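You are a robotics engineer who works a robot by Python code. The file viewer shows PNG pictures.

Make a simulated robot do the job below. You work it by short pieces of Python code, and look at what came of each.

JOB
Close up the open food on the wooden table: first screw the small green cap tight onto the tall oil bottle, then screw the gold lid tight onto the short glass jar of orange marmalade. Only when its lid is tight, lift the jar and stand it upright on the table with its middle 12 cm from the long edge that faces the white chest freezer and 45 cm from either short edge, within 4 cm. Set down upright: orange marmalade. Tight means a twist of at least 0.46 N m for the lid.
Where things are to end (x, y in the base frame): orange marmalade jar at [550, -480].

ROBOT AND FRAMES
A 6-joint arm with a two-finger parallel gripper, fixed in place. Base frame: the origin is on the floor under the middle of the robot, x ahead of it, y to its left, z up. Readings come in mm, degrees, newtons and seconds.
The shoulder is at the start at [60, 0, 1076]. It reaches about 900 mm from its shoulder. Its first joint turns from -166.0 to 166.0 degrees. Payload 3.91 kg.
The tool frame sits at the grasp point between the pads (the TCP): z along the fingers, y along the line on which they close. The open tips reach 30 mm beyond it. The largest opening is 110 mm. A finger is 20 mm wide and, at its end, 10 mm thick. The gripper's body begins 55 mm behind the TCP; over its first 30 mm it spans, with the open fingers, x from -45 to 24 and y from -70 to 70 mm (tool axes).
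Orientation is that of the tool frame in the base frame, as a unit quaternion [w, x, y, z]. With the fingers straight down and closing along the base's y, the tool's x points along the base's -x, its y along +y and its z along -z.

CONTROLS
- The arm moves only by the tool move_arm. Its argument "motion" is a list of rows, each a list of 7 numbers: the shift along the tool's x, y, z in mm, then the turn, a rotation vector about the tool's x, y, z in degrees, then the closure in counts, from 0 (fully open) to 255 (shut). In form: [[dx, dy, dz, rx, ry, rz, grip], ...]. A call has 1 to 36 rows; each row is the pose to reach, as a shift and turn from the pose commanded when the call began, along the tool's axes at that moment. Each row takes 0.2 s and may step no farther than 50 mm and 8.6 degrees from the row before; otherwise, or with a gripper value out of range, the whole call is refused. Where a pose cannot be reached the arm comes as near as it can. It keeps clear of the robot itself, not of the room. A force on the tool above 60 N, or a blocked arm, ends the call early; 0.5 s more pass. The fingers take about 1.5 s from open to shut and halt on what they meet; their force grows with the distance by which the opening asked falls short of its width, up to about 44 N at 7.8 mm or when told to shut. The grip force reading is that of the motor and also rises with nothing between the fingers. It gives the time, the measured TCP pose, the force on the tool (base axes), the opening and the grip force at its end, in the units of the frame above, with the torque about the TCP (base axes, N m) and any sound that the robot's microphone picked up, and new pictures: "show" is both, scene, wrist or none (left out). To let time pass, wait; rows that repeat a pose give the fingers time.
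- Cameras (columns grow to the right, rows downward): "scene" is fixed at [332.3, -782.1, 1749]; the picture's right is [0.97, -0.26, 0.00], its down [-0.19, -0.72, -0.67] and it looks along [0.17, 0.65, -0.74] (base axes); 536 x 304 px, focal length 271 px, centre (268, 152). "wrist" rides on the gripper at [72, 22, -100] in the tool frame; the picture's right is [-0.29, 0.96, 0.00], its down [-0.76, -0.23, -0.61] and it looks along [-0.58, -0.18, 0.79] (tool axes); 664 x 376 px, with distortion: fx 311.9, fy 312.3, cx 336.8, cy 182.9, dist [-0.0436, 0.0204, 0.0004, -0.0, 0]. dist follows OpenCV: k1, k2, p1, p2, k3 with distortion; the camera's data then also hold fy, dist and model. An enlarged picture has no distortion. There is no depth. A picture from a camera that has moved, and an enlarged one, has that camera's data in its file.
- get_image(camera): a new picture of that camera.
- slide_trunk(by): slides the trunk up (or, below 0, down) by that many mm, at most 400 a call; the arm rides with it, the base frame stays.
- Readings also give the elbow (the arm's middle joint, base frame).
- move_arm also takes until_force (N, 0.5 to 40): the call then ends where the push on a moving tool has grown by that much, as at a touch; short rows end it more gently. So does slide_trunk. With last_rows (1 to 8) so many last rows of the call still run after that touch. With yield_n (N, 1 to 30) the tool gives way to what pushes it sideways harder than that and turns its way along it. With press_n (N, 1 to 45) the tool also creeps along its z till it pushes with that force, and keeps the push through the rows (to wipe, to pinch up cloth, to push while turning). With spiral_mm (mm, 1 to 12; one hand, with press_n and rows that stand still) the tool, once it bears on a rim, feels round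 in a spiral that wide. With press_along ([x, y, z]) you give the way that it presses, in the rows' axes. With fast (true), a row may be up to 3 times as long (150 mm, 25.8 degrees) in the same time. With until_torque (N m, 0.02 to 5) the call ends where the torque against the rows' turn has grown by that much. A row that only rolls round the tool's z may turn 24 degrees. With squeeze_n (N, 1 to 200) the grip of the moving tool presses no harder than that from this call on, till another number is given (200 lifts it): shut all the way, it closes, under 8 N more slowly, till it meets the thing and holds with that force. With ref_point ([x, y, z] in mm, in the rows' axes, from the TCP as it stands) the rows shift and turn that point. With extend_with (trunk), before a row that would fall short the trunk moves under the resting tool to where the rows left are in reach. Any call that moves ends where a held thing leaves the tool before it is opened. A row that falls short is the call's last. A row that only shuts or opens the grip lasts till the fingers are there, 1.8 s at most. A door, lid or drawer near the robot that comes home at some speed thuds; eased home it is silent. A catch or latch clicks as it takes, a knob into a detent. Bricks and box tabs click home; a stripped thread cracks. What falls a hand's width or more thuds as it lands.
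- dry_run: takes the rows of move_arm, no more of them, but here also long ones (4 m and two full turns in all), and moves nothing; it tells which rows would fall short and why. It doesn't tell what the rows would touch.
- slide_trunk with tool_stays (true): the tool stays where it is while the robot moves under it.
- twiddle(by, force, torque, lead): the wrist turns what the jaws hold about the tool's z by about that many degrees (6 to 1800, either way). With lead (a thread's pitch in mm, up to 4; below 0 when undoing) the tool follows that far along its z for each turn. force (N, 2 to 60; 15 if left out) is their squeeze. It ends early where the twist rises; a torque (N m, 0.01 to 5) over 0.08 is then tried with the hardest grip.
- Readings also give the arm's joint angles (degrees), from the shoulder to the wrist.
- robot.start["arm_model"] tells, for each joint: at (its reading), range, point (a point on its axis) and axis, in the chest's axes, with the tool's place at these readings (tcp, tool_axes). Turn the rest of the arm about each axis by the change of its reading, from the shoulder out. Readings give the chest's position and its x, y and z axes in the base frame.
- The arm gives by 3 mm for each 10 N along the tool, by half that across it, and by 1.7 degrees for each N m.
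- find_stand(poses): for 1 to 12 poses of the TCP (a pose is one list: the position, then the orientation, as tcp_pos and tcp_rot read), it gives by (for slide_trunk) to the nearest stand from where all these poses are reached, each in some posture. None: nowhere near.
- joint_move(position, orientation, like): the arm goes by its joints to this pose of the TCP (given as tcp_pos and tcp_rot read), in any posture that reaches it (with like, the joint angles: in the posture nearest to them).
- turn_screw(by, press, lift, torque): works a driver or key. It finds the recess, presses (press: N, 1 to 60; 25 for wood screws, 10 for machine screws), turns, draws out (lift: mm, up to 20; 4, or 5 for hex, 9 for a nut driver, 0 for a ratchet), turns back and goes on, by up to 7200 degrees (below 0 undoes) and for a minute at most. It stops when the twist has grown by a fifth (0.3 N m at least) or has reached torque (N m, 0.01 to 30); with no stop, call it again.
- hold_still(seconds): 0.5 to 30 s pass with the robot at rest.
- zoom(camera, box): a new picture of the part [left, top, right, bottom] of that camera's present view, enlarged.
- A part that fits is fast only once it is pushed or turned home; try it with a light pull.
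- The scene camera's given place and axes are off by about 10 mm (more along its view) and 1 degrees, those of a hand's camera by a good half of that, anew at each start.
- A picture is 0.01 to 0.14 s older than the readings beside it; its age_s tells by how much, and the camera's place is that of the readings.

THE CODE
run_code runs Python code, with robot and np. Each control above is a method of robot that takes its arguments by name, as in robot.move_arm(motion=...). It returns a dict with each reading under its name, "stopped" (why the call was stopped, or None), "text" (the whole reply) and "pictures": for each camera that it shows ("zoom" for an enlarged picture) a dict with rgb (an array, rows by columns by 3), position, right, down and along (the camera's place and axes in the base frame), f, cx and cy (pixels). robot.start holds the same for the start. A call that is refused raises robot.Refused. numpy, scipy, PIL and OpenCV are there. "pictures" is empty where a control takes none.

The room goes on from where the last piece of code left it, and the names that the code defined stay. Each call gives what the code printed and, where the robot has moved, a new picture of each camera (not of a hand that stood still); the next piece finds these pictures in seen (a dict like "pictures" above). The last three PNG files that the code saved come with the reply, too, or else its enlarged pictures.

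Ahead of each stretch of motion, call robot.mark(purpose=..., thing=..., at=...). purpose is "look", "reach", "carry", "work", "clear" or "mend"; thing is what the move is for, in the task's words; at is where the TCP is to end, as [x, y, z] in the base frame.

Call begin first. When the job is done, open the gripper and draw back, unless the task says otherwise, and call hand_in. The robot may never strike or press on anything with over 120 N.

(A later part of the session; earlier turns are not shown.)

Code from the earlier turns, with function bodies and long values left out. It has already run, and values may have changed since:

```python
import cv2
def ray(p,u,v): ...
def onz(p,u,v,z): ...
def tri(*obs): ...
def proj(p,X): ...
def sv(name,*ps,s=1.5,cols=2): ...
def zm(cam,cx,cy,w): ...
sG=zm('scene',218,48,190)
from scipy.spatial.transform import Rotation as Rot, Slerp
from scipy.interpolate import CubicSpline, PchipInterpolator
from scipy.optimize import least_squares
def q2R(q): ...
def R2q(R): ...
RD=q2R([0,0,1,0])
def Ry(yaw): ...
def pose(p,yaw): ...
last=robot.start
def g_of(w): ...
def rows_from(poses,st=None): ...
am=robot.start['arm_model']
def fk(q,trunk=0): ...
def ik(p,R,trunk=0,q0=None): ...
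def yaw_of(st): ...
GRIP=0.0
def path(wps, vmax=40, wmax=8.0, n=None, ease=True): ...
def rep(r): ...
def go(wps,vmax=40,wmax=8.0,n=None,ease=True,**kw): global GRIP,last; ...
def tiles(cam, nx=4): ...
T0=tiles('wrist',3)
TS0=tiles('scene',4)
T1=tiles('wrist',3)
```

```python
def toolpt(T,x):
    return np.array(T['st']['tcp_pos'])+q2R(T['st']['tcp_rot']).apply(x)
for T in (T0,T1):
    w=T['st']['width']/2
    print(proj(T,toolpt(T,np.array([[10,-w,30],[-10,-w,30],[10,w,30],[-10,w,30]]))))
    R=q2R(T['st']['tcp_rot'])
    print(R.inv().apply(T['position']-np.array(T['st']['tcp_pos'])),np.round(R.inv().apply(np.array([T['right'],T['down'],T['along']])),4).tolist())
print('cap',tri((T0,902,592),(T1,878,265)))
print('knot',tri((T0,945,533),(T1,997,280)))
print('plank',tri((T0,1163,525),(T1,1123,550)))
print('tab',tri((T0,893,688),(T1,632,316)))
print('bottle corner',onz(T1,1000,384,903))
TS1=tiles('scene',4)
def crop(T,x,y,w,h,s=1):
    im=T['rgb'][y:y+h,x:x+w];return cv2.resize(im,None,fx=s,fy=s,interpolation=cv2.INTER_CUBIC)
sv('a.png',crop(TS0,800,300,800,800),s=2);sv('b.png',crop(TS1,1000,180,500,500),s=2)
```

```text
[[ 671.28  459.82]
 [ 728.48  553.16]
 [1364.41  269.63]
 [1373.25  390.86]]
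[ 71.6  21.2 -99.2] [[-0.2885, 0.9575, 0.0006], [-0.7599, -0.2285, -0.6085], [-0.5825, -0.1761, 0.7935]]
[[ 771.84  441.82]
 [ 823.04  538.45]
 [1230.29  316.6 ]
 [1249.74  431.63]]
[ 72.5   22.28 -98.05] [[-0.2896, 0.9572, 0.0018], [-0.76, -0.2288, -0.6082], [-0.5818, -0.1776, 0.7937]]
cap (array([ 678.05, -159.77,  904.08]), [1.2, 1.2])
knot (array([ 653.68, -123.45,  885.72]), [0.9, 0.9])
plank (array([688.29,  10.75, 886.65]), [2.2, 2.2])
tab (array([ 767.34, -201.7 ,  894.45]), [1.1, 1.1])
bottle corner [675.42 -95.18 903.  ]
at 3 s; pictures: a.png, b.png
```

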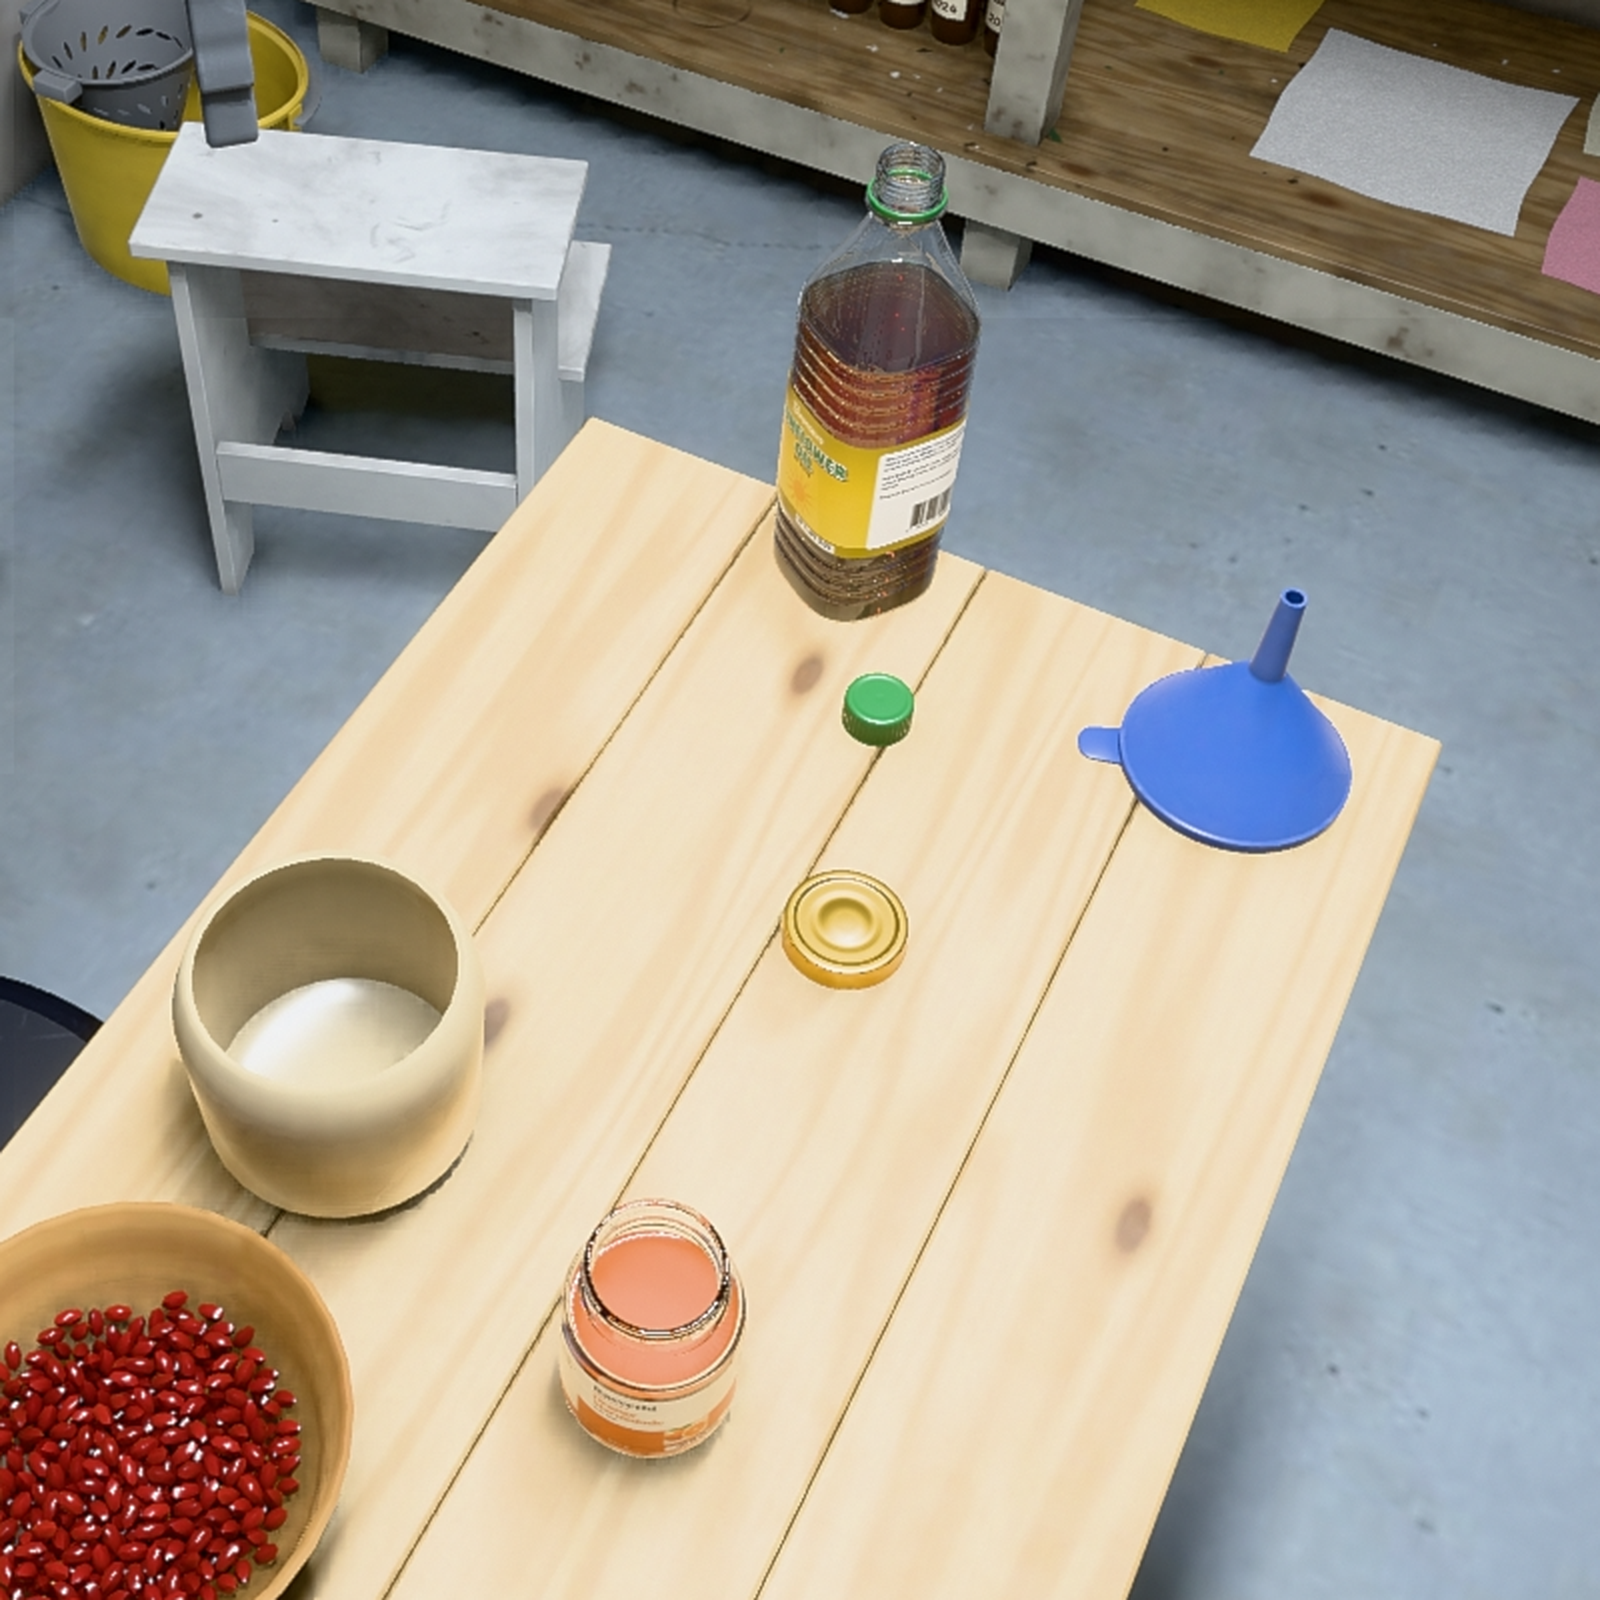

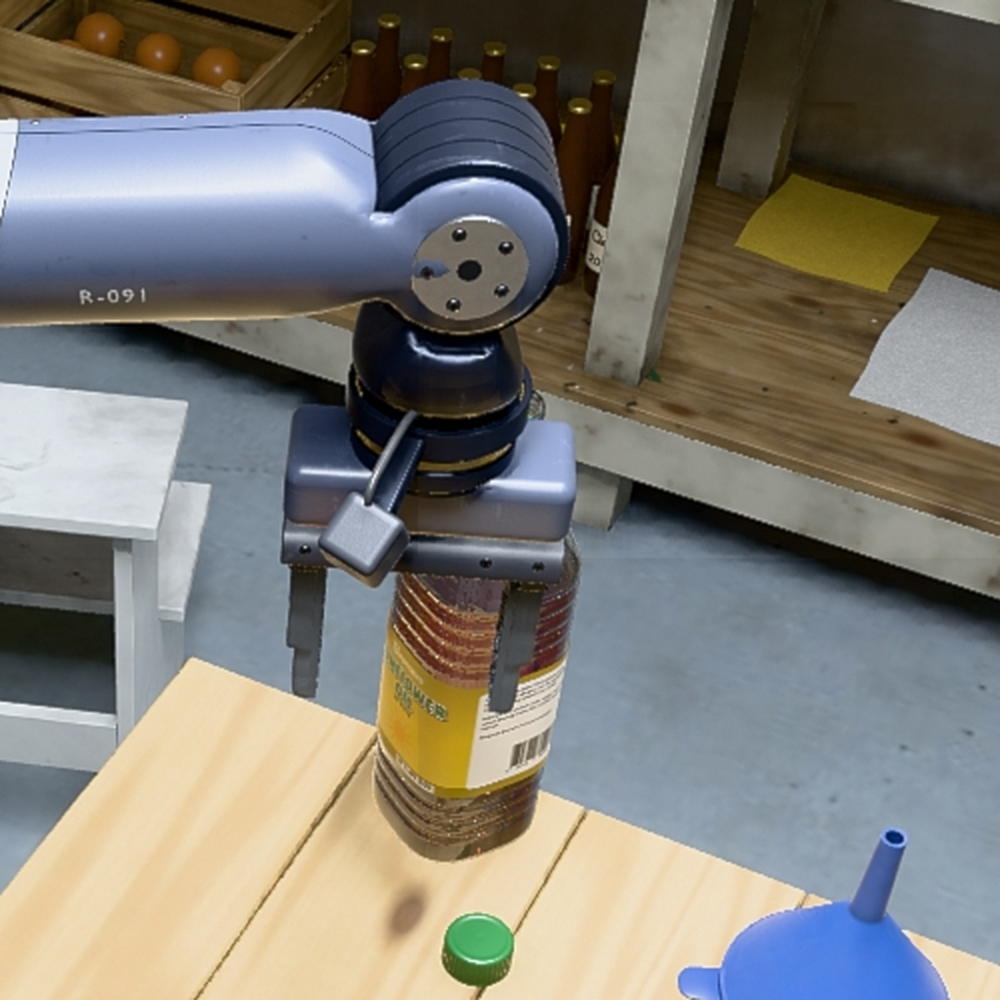

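```python
def c0(u,v): return (800+(u+.5)/2-.5,300+(v+.5)/2-.5)
def c1(u,v): return (1000+(u+.5)/2-.5,180+(v+.5)/2-.5)
IM={'S':TS0,'T0':T0,'T1':T1}
OBS=[('S','cap',c0(879,698),1),('S','knot',c0(806,675),2),('S','cA',c0(591,417),1),('S','cB',c0(1441,742),1),('S','p1',c0(779,489),1.5),('S','p2',c0(987,570),1),('S','p3',c0(1206,654),1),('S','ftip',c0(1293,597),1),('S','tab',c0(1079,742),2),('S','lid',c0(846,920),1),('S','jar',c0(656,1268),1),('S','k2',c0(548,810),3),('S','k3',c0(492,1022),3),
('T0','cA',(1288,369),1),('T0','p1',(1163,525),1),('T0','cap',(902,592),1),('T0','knot',(945,533),2),('T0','tab',(893,688),2),('T0','jar',(163,506),2),('T0','lid',(697,556),3),('T0','k2',(773,335),4),('T0','k3',(535,290),4),
('T1','cB',(277,471),1.5),('T1','p3',(568,499),1),('T1','p2',(852,525),1),('T1','p1',(1123,550),2),('T1','ftip',(254,542),1),('T1','cap',(878,265),1),('T1','knot',(997,280),3),('T1','tab',(632,316),3)]
# tool-fixed points: (image, state-image, tool point, pixel, sigma)
FO=[('T0','T0',[10,-54.9,30],(638,466),4),('T0','T0',[-10,-54.9,30],(696,558),4),('T0','T0',[10,54.9,30],(1355,270),4),('T0','T0',[-10,54.9,30],(1364,395),4),
('T1','T1',[10,-36.4,30],(744,437),4),('T1','T1',[-10,-36.4,30],(796,533),4),('T1','T1',[10,36.4,30],(1223,306),4),
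('S','T0',[0,-65,30],c0(234,145),2),('S','T1',[10,41.4,30],c1(304,697),2),('S','T1',[10,-41.4,30],c1(501,712),2)]
TABLE={'knot','cA','cB','p1','p2','p3','k2','k3','k4'}
RC=np.array([[-0.2885, 0.9575, 0.0],[-0.7599, -0.2285, -0.6085],[-0.5825, -0.1761, 0.7935]]);RC=Rot.from_matrix(RC.T)
PC=np.array([72,21.8,-99.6])
def camR(T): return Rot.from_matrix(np.array([T['right'],T['down'],T['along']]).T)
def toolpose(T):
    R=camR(T)*RC.inv();p=np.array(T['position'])-R.apply(PC)
    R2=q2R(T['st']['tcp_rot']);p2=np.array(T['st']['tcp_pos'])
    return (p+p2)/2,R*Rot.from_rotvec((R.inv()*R2).as_rotvec()/2)
def mk(T,p,R):
    M=R.as_matrix();d=dict(T);d.update(position=p,right=M[:,0],down=M[:,1],along=M[:,2]);return d
def wcam(T,w,e=np.zeros(6)):
    p,R=toolpose(T);p=p+e[:3];R=Rot.from_rotvec(e[3:],degrees=True)*R
    return mk(T,p+R.apply(PC+w[:3]),R*Rot.from_rotvec(w[3:],degrees=True)*RC),p,R
def scam(T,s): return mk(T,np.array(T['position'])+s[:3],Rot.from_rotvec(s[3:],degrees=True)*camR(T))
ZT=None
def bundle(verbose=True):
    global WX,SX,PT,EX,ZTAB
    names=sorted({o[1] for o in OBS});ws=[k for k in IM if k!='S']
    X0=np.array([tri(*[(IM[o[0]],*o[2]) for o in OBS if o[1]==n])[0] for n in names])
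    def un(x):
        E=dict(zip(ws,x[13:13+6*len(ws)].reshape(-1,6)));return x[:6],x[6:12],x[12],E,dict(zip(names,x[13+6*len(ws):].reshape(-1,3)))
    def f(x):
        w,s,zt,E,P=un(x);C={'S':scam(IM['S'],s)};TP={}
        for k in ws: C[k],*TP[k]=wcam(IM[k],w,E[k])
        r=[(proj(C[i],P[n])[0]-uv)/sg for i,n,uv,sg in OBS]
        r+=[(proj(C[i],TP[k][0]+TP[k][1].apply(t))[0]-uv)/sg for i,k,t,uv,sg in FO]
        r+=[w[:3]/5,w[3:]/.6,s[:3]/12,s[3:]/1.]+[np.r_[e[:3]/.5,e[3:]/.1] for e in E.values()]
        r+=[[(P[n][2]-zt)/.7] for n in names if n in TABLE]
        if ZT: r+=[[(zt-ZT)/.5]]
        return np.concatenate(r)
    s=least_squares(f,np.r_[np.zeros(12),895,np.zeros(6*len(ws)),X0.ravel()],loss='soft_l1',f_scale=2)
    WX,SX,ZTAB,EX,PT=un(s.x);sd=un(np.sqrt(np.diag(np.linalg.inv(s.jac.T@s.jac))))
    print('rms',np.sqrt(np.mean(s.fun**2)),'wrist',WX,sd[0],'scene',SX,'table',ZTAB,sd[2])
    if verbose:
        for n in names: print(n,PT[n],sd[4][n])
        print([(o[:2],np.round(s.fun[2*i:2*i+2],1)) for i,o in enumerate(OBS+FO) if np.abs(s.fun[2*i:2*i+2]).max()>1.5])
bundle()
```

```text
rms 0.37804057653018697 wrist [-4.11  0.94  4.95 -0.24  0.37 -0.37] [0.62 0.62 0.68 0.21 0.22 0.2 ] scene [-3.35 -4.16  1.44 -0.41  0.31 -0.63] table 880.5236648218475 2.9794779392044592
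cA [600.11 102.67 880.51] [1.37 1.73 3.06]
cB [ 949.09 -246.66  880.5 ] [2.83 1.72 3.01]
cap [ 677.97 -154.71  897.31] [1.09 0.98 3.22]
ftip [ 840.27 -229.15 1005.09] [2.34 1.17 2.24]
jar [ 462.33 -451.72  978.97] [1.67 2.07 2.66]
k2 [ 499.84 -164.71  880.51] [2.01 2.24 3.04]
k3 [ 441.45 -274.55  880.51] [2.01 2.41 3.03]
knot [ 652.76 -118.44  880.51] [1.28 1.33 3.04]
lid [ 617.02 -270.92  889.24] [1.65 1.73 3.58]
p1 [686.35  15.66 880.64] [1.26 1.53 2.98]
p2 [774.96 -71.61 880.42] [1.55 1.44 3.08]
p3 [ 862.74 -159.85  880.59] [2.15 1.4  3.05]
tab [ 770.86 -196.76  882.76] [2.35 1.39 4.27]
[]
at 3 s; pictures: none, as the robot has not moved
```

```python
def cal(k): return scam(IM['S'],SX) if k=='S' else wcam(IM[k],WX,EX.get(k,np.zeros(6)))[0]
C1=cal('T1');CS=cal('S')
B=np.array([onz(C1,u,v,ZTAB+3) for u,v in [(920,432),(960,395),(1000,384),(1040,398),(1085,432)]]);print(B)
for z in (1140,1150,1160,1170):print(onz(CS,*c0(911,160),z))
gap=np.linalg.norm(B[:,:2]-PT['cap'][:2],axis=1).min();print('gap',gap)
if gap>55:
    r=go([([660,-172,1030],86,g_of(62)),([677,-160,950],90,g_of(60))],vmax=40)
    T2=tiles('wrist',3);TS2=tiles('scene',4)
    sv('a.png',T2,s=1);sv('b.png',crop(TS2,1000,300,500,500),s=2)
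```

```text
[[717.65 -89.4  883.52]
 [693.51 -92.11 883.52]
 [677.71 -85.83 883.52]
 [668.92 -70.79 883.52]
 [663.83 -46.5  883.52]]
[ 710.81  -35.97 1140.  ]
[ 704.55  -48.27 1150.  ]
[ 698.3   -60.56 1160.  ]
[ 692.04  -72.85 1170.  ]
gap 64.50075302058474
7 rows
t: 5.0
tcp_pos: [678.3, -159.5, 951.0]
tcp_rot: [0.001, 0.708, -0.707, 0.001]
contact_force: [0.5, 0.7, 0.3]
moment: [-0.02, -0.03, 0.0]
width: 59.9
gripper_force: 0.1
joint angles: [14.4, 64.4, 0.0, 38.3, -0.2, 77.2, -104.4]
elbow: [364.2, -80.2, 1262.2]
joints allow a turn about the tool's z of: [270.0, -60.0]
trunk travel left (down, up): [-516.0, 74.0]
chest position: [1.0, 0.2, 1075.1]
chest axes: [[1.0, 0.0, -0.0013], [0.0, 1.0, 0.0], [0.0013, 0.0, 1.0]]
yaw 90.1 tilt [ 0.   -0.16] stopped None
at 5 s; pictures: scene, wrist, a.png, b.png
```

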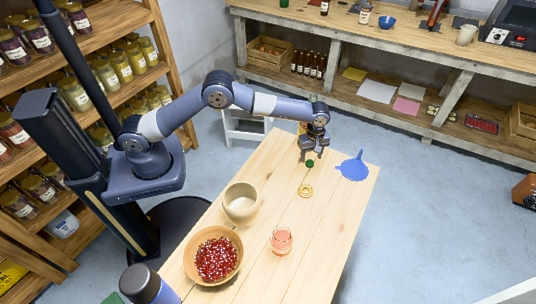

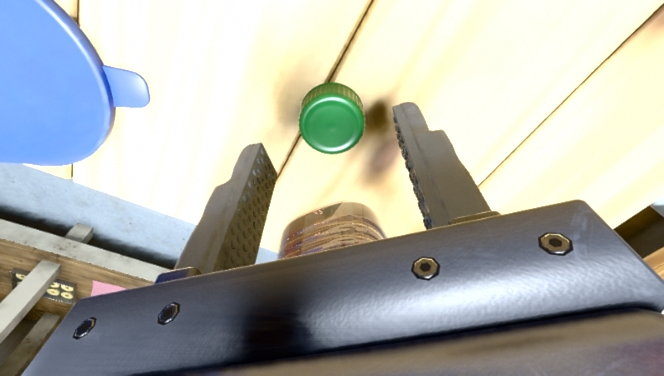

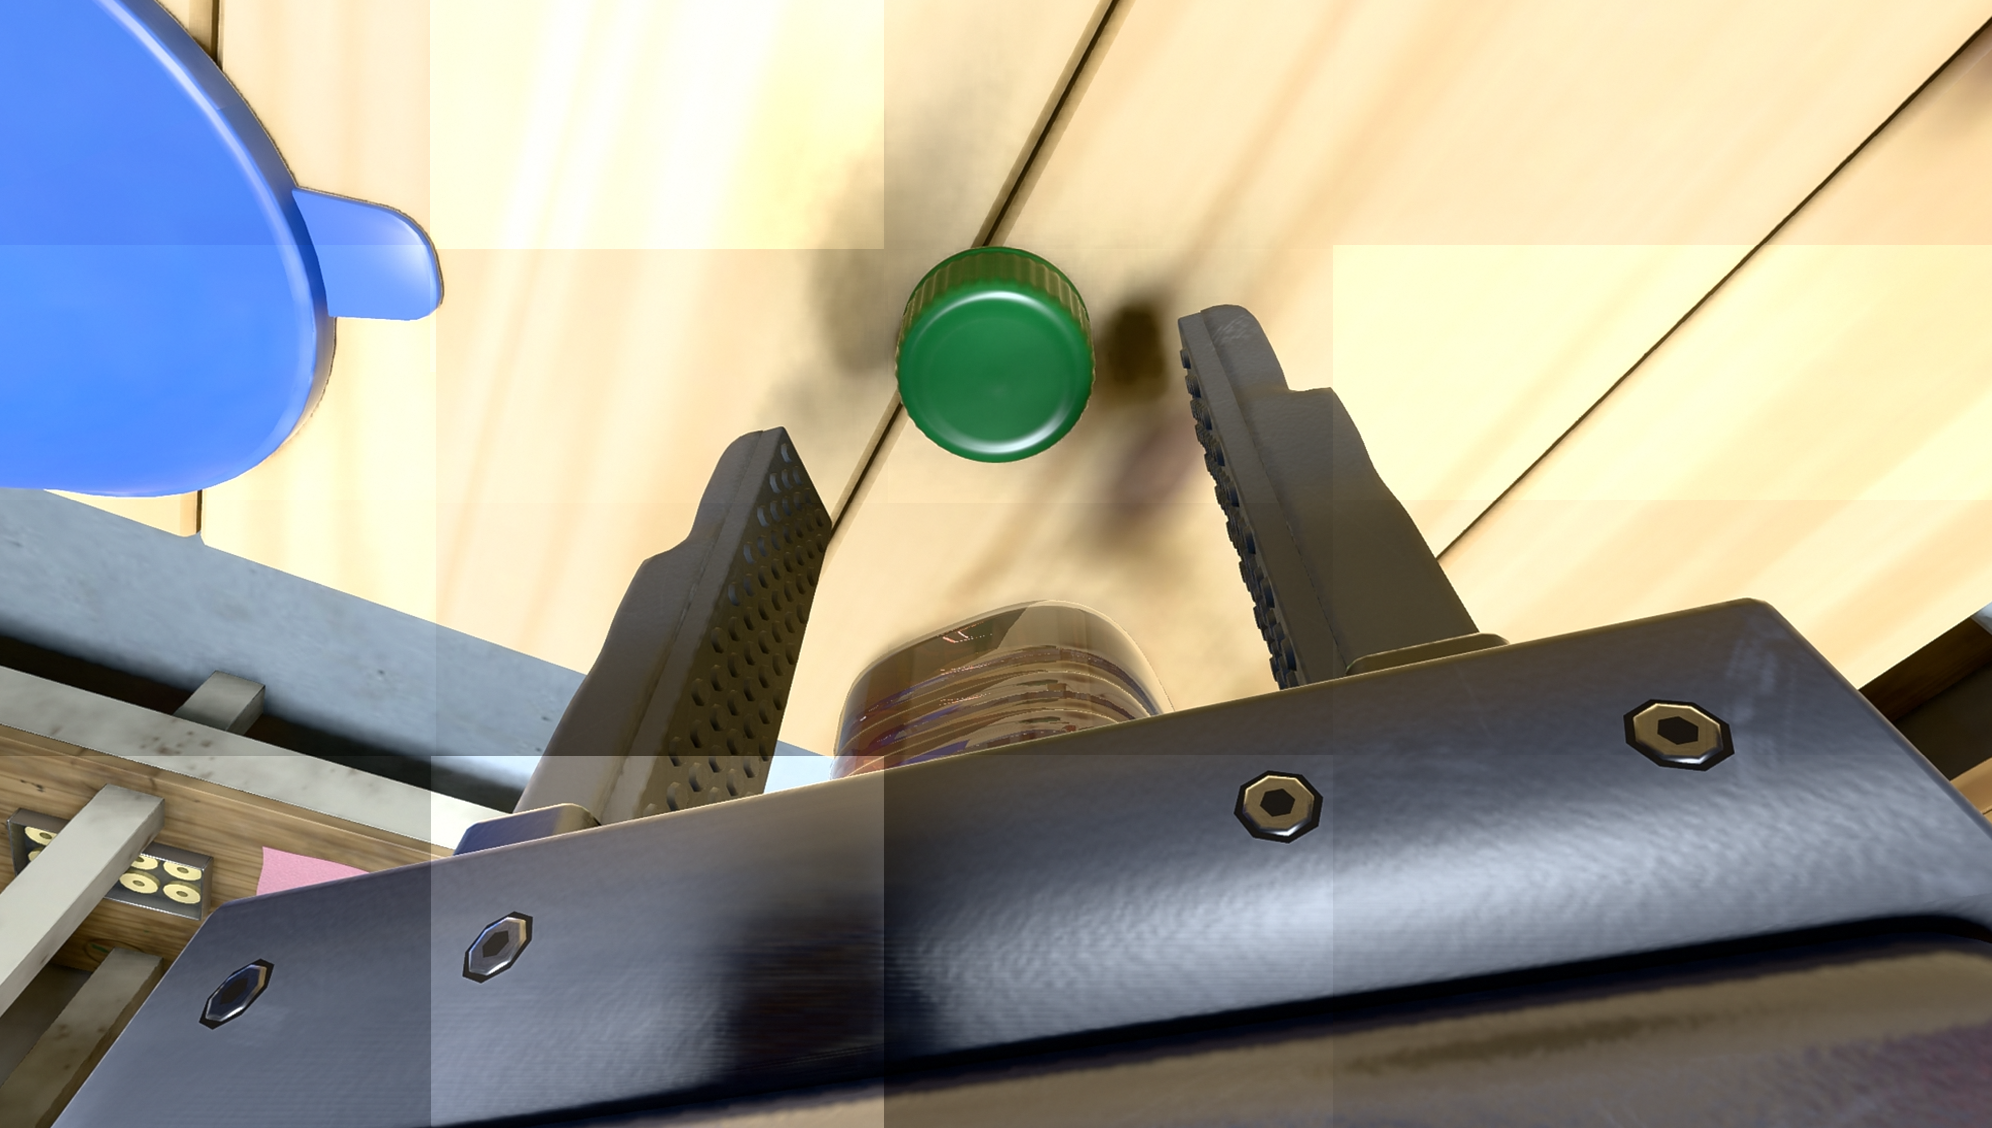

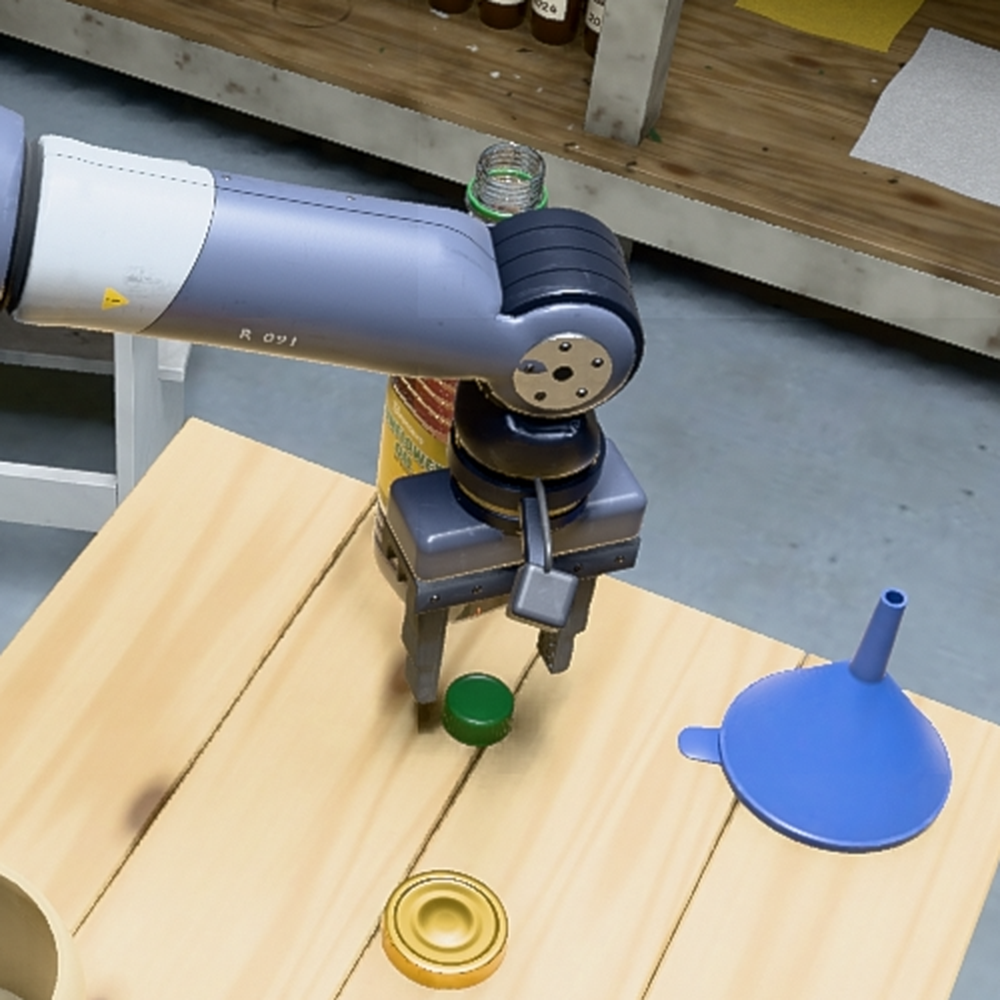

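```python
IM['T2']=T2
def c2(u,v): return (1000+(u+.5)/2-.5,300+(v+.5)/2-.5)
OBS+=[('T2','cap',(996,372),2),('T2','p3',(197,541),2),('T2','tab',(437,270),5)]
FO+=[('T2','T2',[10,-29.95,30],(782,426),4),('T2','T2',[-10,-29.95,30],(833,523),4),('T2','T2',[10,29.95,30],(1177,318),4),('S','T2',[10,35,30],c2(424,702),2),('S','T2',[10,-35,30],c2(560,672),2)]
bundle()
def circ(c,r,n=90):
    a=np.linspace(0,2*np.pi,n);return np.array(c)+np.c_[r*np.cos(a),r*np.sin(a),0*a]
def over(C,curves,center,half=150,s=3):
    u,v=proj(C,np.array(center))[0];x=int(max(0,u-half));y=int(max(0,v-half))
    im=crop(C,x,y,2*half,2*half,s).copy()
    for k,cu in enumerate(curves):
        for a in (proj(C,cu)-[x,y]+.5)*s-.5: cv2.circle(im,(int(round(a[0])),int(round(a[1]))),1,[(255,0,0),(0,0,255),(255,0,255),(0,255,255)][k%4],-1)
    return im
c=PT['cap']
cv=[circ(c-[0,0,1.5],17.5),circ([c[0],c[1],ZTAB],17.5)]
sv('a.png',over(cal('T2'),cv,c,130,3),over(cal('T1'),cv,c,65,6),over(cal('T0'),cv,c,39,10),over(cal('S'),cv,c,26,15),s=1)
```

```text
rms 0.44940203386180916 wrist [-4.64  0.55  4.62 -0.35  0.62 -0.46] [0.47 0.52 0.57 0.17 0.14 0.18] scene [-1.67 -6.38  7.16 -0.61  0.45 -0.53] table 876.4777155526705 1.6772801860161108
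cA [600.11 104.34 876.43] [1.31 1.38 1.8 ]
cB [ 952.17 -247.    876.49] [2.05 1.32 1.77]
cap [ 679.25 -154.68  891.99] [0.63 0.78 1.76]
ftip [ 842.71 -229.18 1002.52] [1.86 0.94 1.62]
jar [ 462.68 -453.3   975.96] [1.46 1.76 2.07]
k2 [ 499.62 -164.89  876.48] [1.92 2.18 1.8 ]
k3 [ 441.03 -275.5   876.49] [1.84 2.27 1.79]
knot [ 653.17 -118.1   876.45] [1.12 1.21 1.78]
lid [ 617.95 -271.39  885.23] [1.44 1.54 2.73]
p1 [686.67  16.93 876.61] [1.12 1.26 1.71]
p2 [776.17 -70.83 876.34] [1.2  1.21 1.82]
p3 [ 864.8  -159.31  876.54] [1.58 1.06 1.72]
tab [ 773.14 -196.9   877.84] [1.94 0.96 2.99]
[]
at 5 s; pictures: a.png
```

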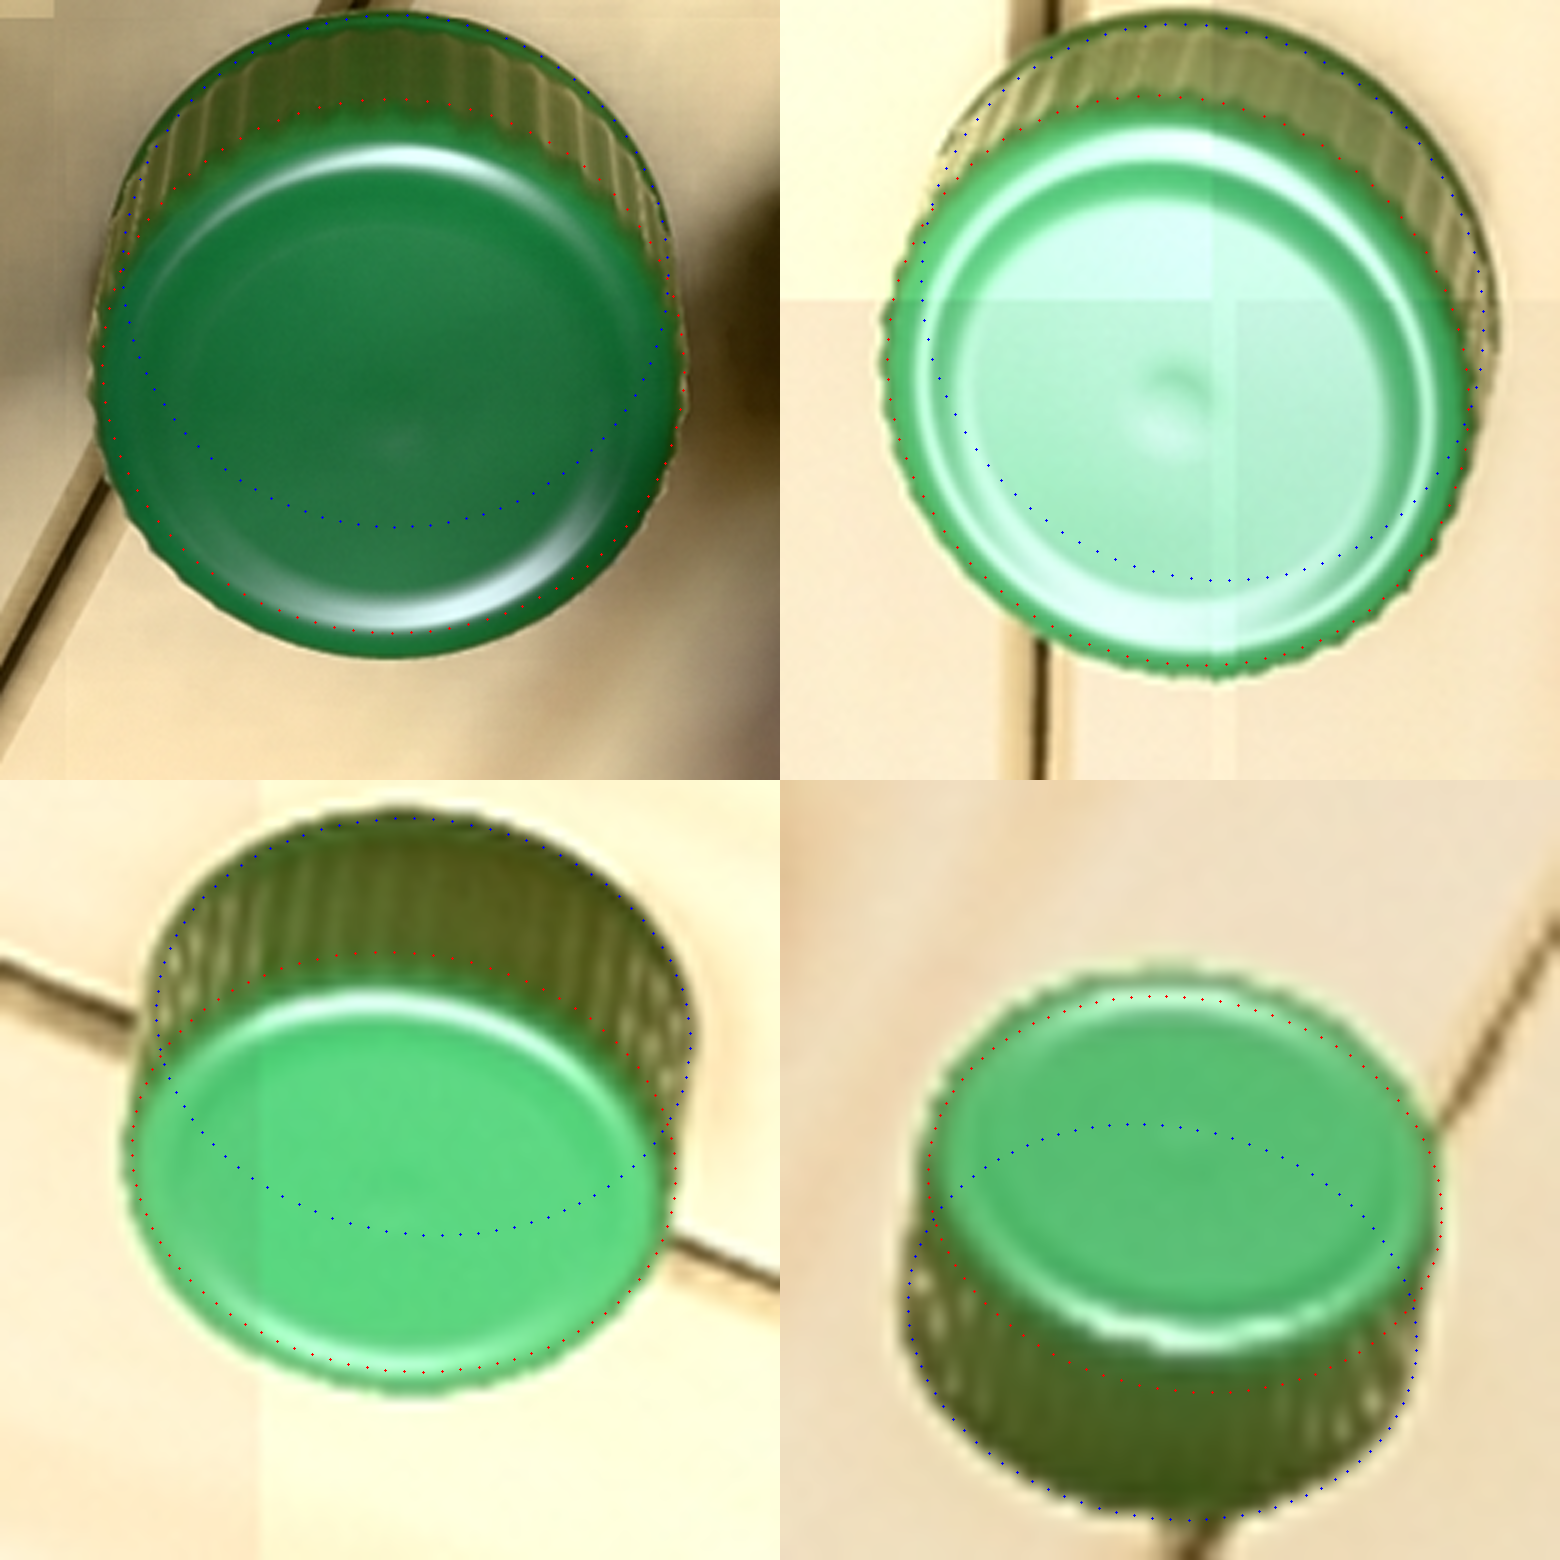

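```python
def setobs(i,n,uv,sg):
    global OBS
    OBS=[o for o in OBS if not(o[0]==i and o[1]==n)]+[(i,n,tuple(uv),sg)]
def fromover(k,center,half,s,px):
    u,v=proj(cal(k),np.array(center))[0];x=int(max(0,u-half));y=int(max(0,v-half));return (x+(px[0]+.5)/s-.5,y+(px[1]+.5)/s-.5)
new={'T2':fromover('T2',c,130,3,(392,420)),'T1':fromover('T1',c,65,6,(394,408)),'T0':fromover('T0',c,39,10,(397,412)),'S':fromover('S',c,26,15,(398,378))}
for k,v in new.items(): setobs(k,'cap',v,1)
bundle(False);print(PT['cap'])
c=PT['cap']
r=go([([c[0],c[1],ZTAB+33.5],90,g_of(52))],vmax=10,until_force=6)
T3=tiles('wrist',3);IM['T3']=T3
C=cal('T3')
cv=[circ(c-[0,0,1.5],18),circ([c[0],c[1],ZTAB],18),np.array([c])]
sv('a.png',over(C,cv,c,250,2),s=1)
print(toolpose(T3)[0],proj(C,c))
```

```text
rms 0.4119765918015905 wrist [-4.42  0.51  4.68 -0.33  0.54 -0.53] [0.46 0.52 0.57 0.17 0.14 0.18] scene [-1.08 -6.11  5.98 -0.57  0.42 -0.5 ] table 876.6931349842082 1.6402385284438386
[ 679.36 -154.17  894.07]
7 rows
t: 7.2
tcp_pos: [678.2, -155.0, 909.4]
tcp_rot: [0.002, -0.707, 0.707, 0.0]
contact_force: [0.2, 0.2, 2.1]
moment: [-0.04, 0.06, -0.02]
width: 53.8
gripper_force: 0.0
joint angles: [14.1, 67.2, 0.0, 40.1, 0.3, 72.6, -104.2]
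elbow: [373.6, -79.8, 1242.2]
joints allow a turn about the tool's z of: [270.0, -60.0]
trunk travel left (down, up): [-516.0, 74.0]
chest position: [0.9, 0.1, 1075.2]
chest axes: [[1.0, 0.0, -0.0012], [0.0, 1.0, 0.0], [0.0012, 0.0, 1.0]]
yaw 90.0 tilt [0.16 0.16] stopped None
[ 678.33 -154.39  910.02] [[983.93 483.02]]
at 7 s; pictures: scene, wrist, a.png
```

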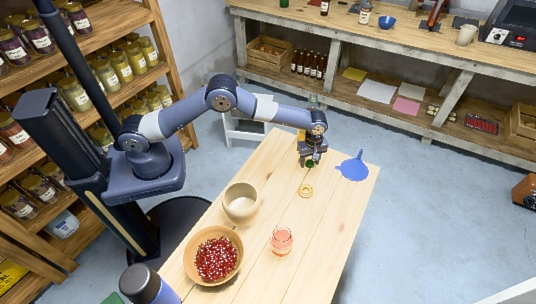

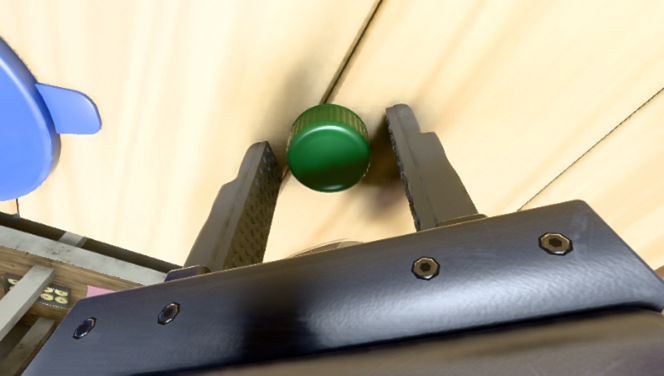

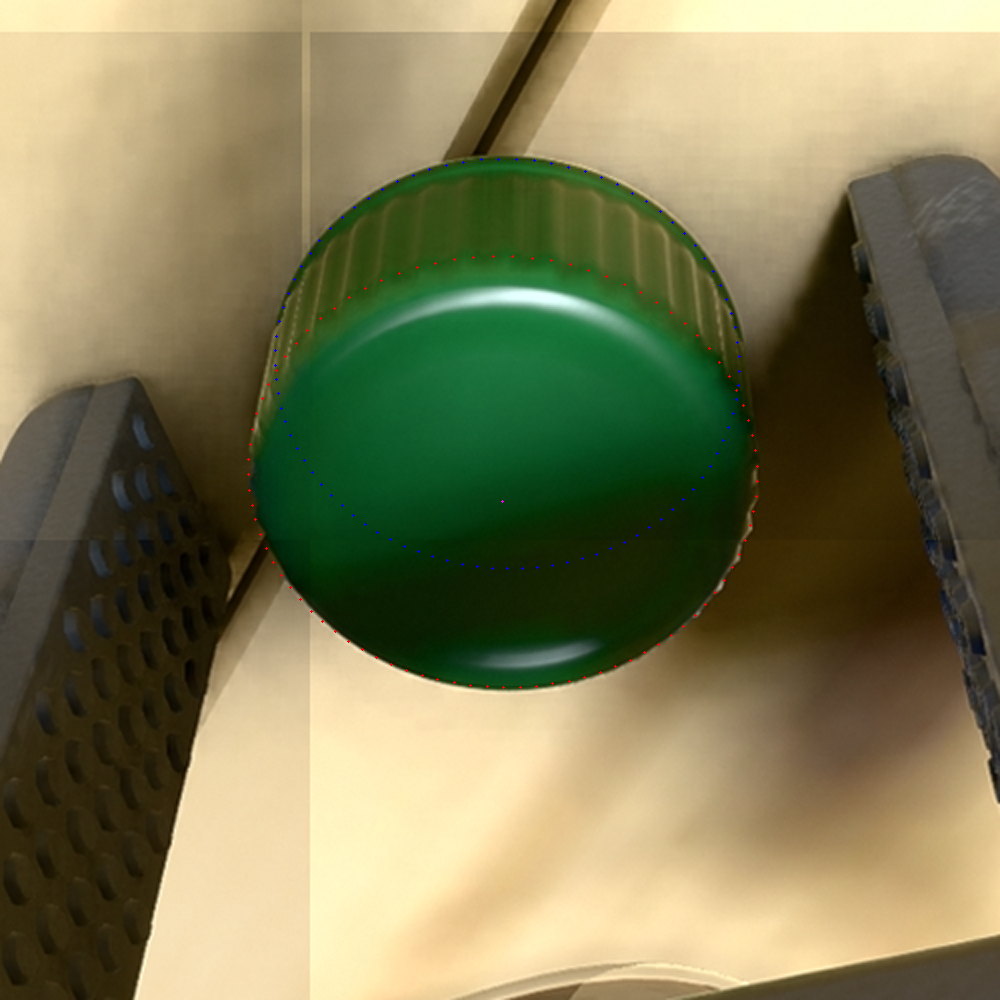

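```python
def raw(rows,**kw):
    global last,GRIP
    r=robot.move_arm(motion=[[float(a) for a in x] for x in rows],**kw);last=r;GRIP=rows[-1][6];rep(r);return r
r=raw([[0,0,0,0,0,0,255]])
T4=tiles('wrist',3)
def calT(T): return wcam(T,WX)[0]
def tp(T,x):
    p,R=toolpose(T);return p+R.apply(x)
C=calT(T4)
sv('a.png',over(C,[tp(T4,circ([0,0,17.4],18)),tp(T4,circ([0,0,33.3],18))],c,250,2),s=1)
```

```text
t: 8.1
tcp_pos: [678.5, -154.6, 909.3]
tcp_rot: [0.001, -0.707, 0.707, 0.0]
contact_force: [0.1, -0.5, 2.4]
mean force: [-0.14, -0.46, 2.75]
moment: [-0.05, 0.01, 0.03]
width: 35.1
gripper_force: 44.5
joint angles: [14.0, 67.3, 0.0, 39.9, 0.1, 72.8, -104.1]
elbow: [374.6, -76.2, 1245.6]
joints allow a turn about the tool's z of: [270.0, -60.0]
trunk travel left (down, up): [-516.0, 74.0]
chest position: [0.8, 0.1, 1075.1]
chest axes: [[1.0, 0.0, -0.0011], [0.0, 1.0, 0.0], [0.0011, 0.0, 1.0]]
yaw 90.0 tilt [0.08 0.08] stopped None
at 8 s; pictures: scene, wrist, a.png
```

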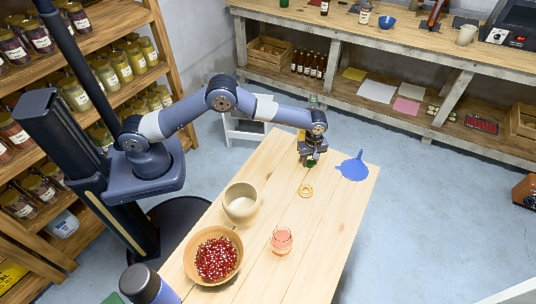

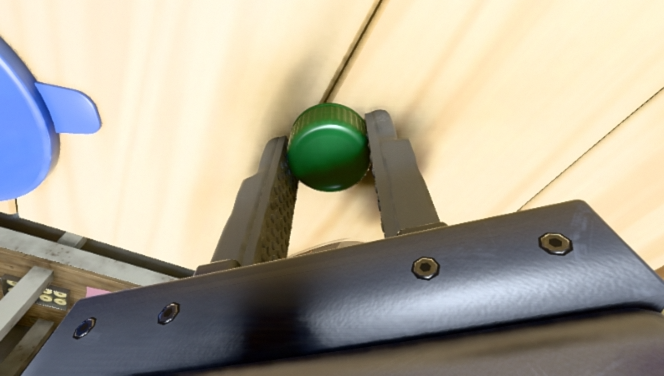

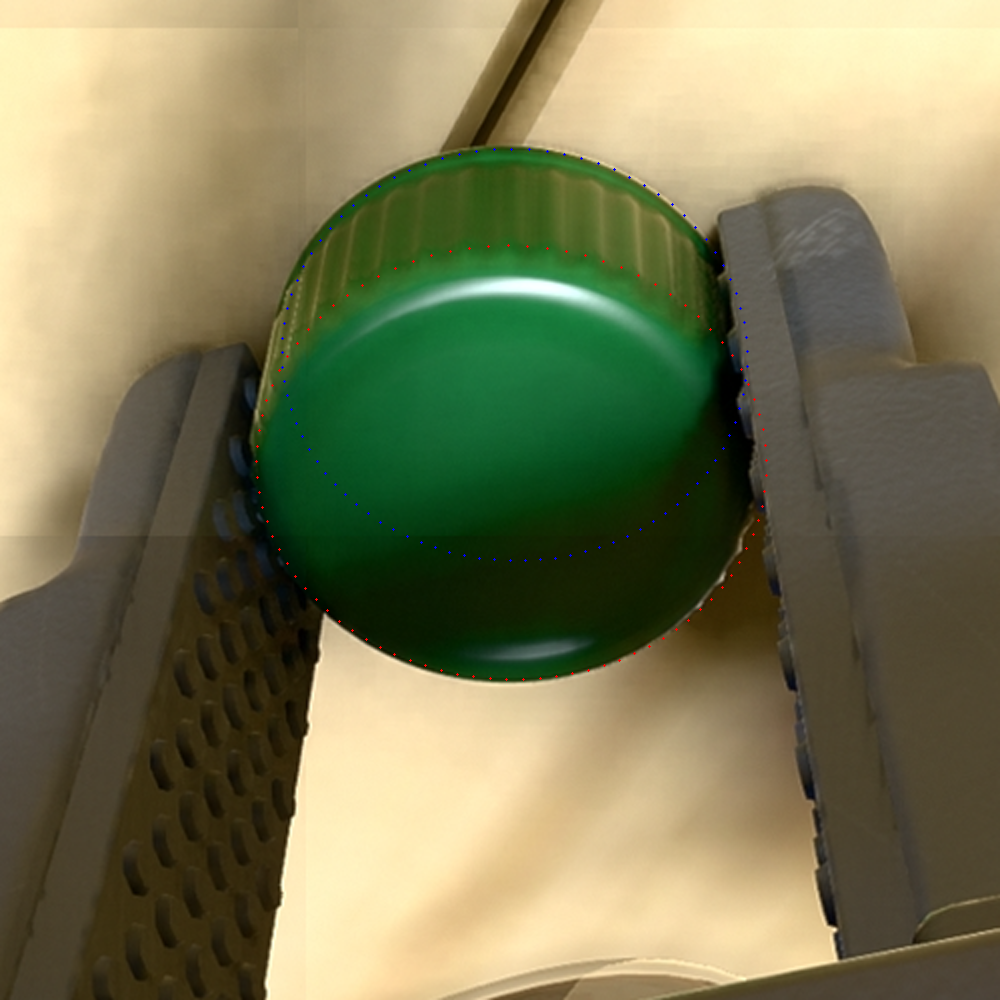

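```python
robot.mark(purpose='carry',thing='small green cap',at=[704,-49,1178])
r=robot.slide_trunk(by=74);last=r;rep(r)
r=go([([678,-158,1095],90,255),([681,-145,1175],115,255),([690,-102,1200],135,255)],vmax=40)
T5=tiles('wrist',3);IM['T5']=T5
sv('a.png',T5,s=1)
```

```text
t: 9.5
tcp_pos: [678.8, -154.1, 981.8]
tcp_rot: [0.0, -0.707, 0.708, 0.001]
contact_force: [0.1, 0.5, 0.2]
moment: [0.0, -0.02, -0.01]
width: 35.1
gripper_force: 43.9
joint angles: [14.0, 67.4, 0.0, 40.0, 0.1, 72.6, -104.1]
elbow: [374.9, -77.7, 1319.5]
trunk travel left (down, up): [-590.0, 0.0]
chest position: [1.6, 1.2, 1150.5]
chest axes: [[1.0, 0.0, -0.0013], [0.0, 1.0, -0.0001], [0.0013, 0.0001, 1.0]]
yaw 89.9 tilt [-0.08  0.08] stopped None
14 rows
t: 12.7
tcp_pos: [687.9, -102.8, 1202.0]
tcp_rot: [0.001, 0.924, -0.383, 0.002]
contact_force: [-0.2, 0.2, 0.1]
moment: [-0.01, 0.0, 0.01]
width: 35.1
gripper_force: 43.9
joint angles: [9.3, 59.9, 0.0, 16.7, 0.0, 103.2, -144.3]
elbow: [356.7, -49.9, 1357.4]
joints allow a turn about the tool's z of: [310.0, -20.0]
trunk travel left (down, up): [-590.0, 0.0]
chest position: [1.6, 1.3, 1150.5]
chest axes: [[1.0, 0.0, -0.0013], [0.0, 1.0, -0.0002], [0.0013, 0.0002, 1.0]]
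yaw 135.0 tilt [ 0.17 -0.19] stopped None
at 13 s; pictures: scene, wrist, a.png
```

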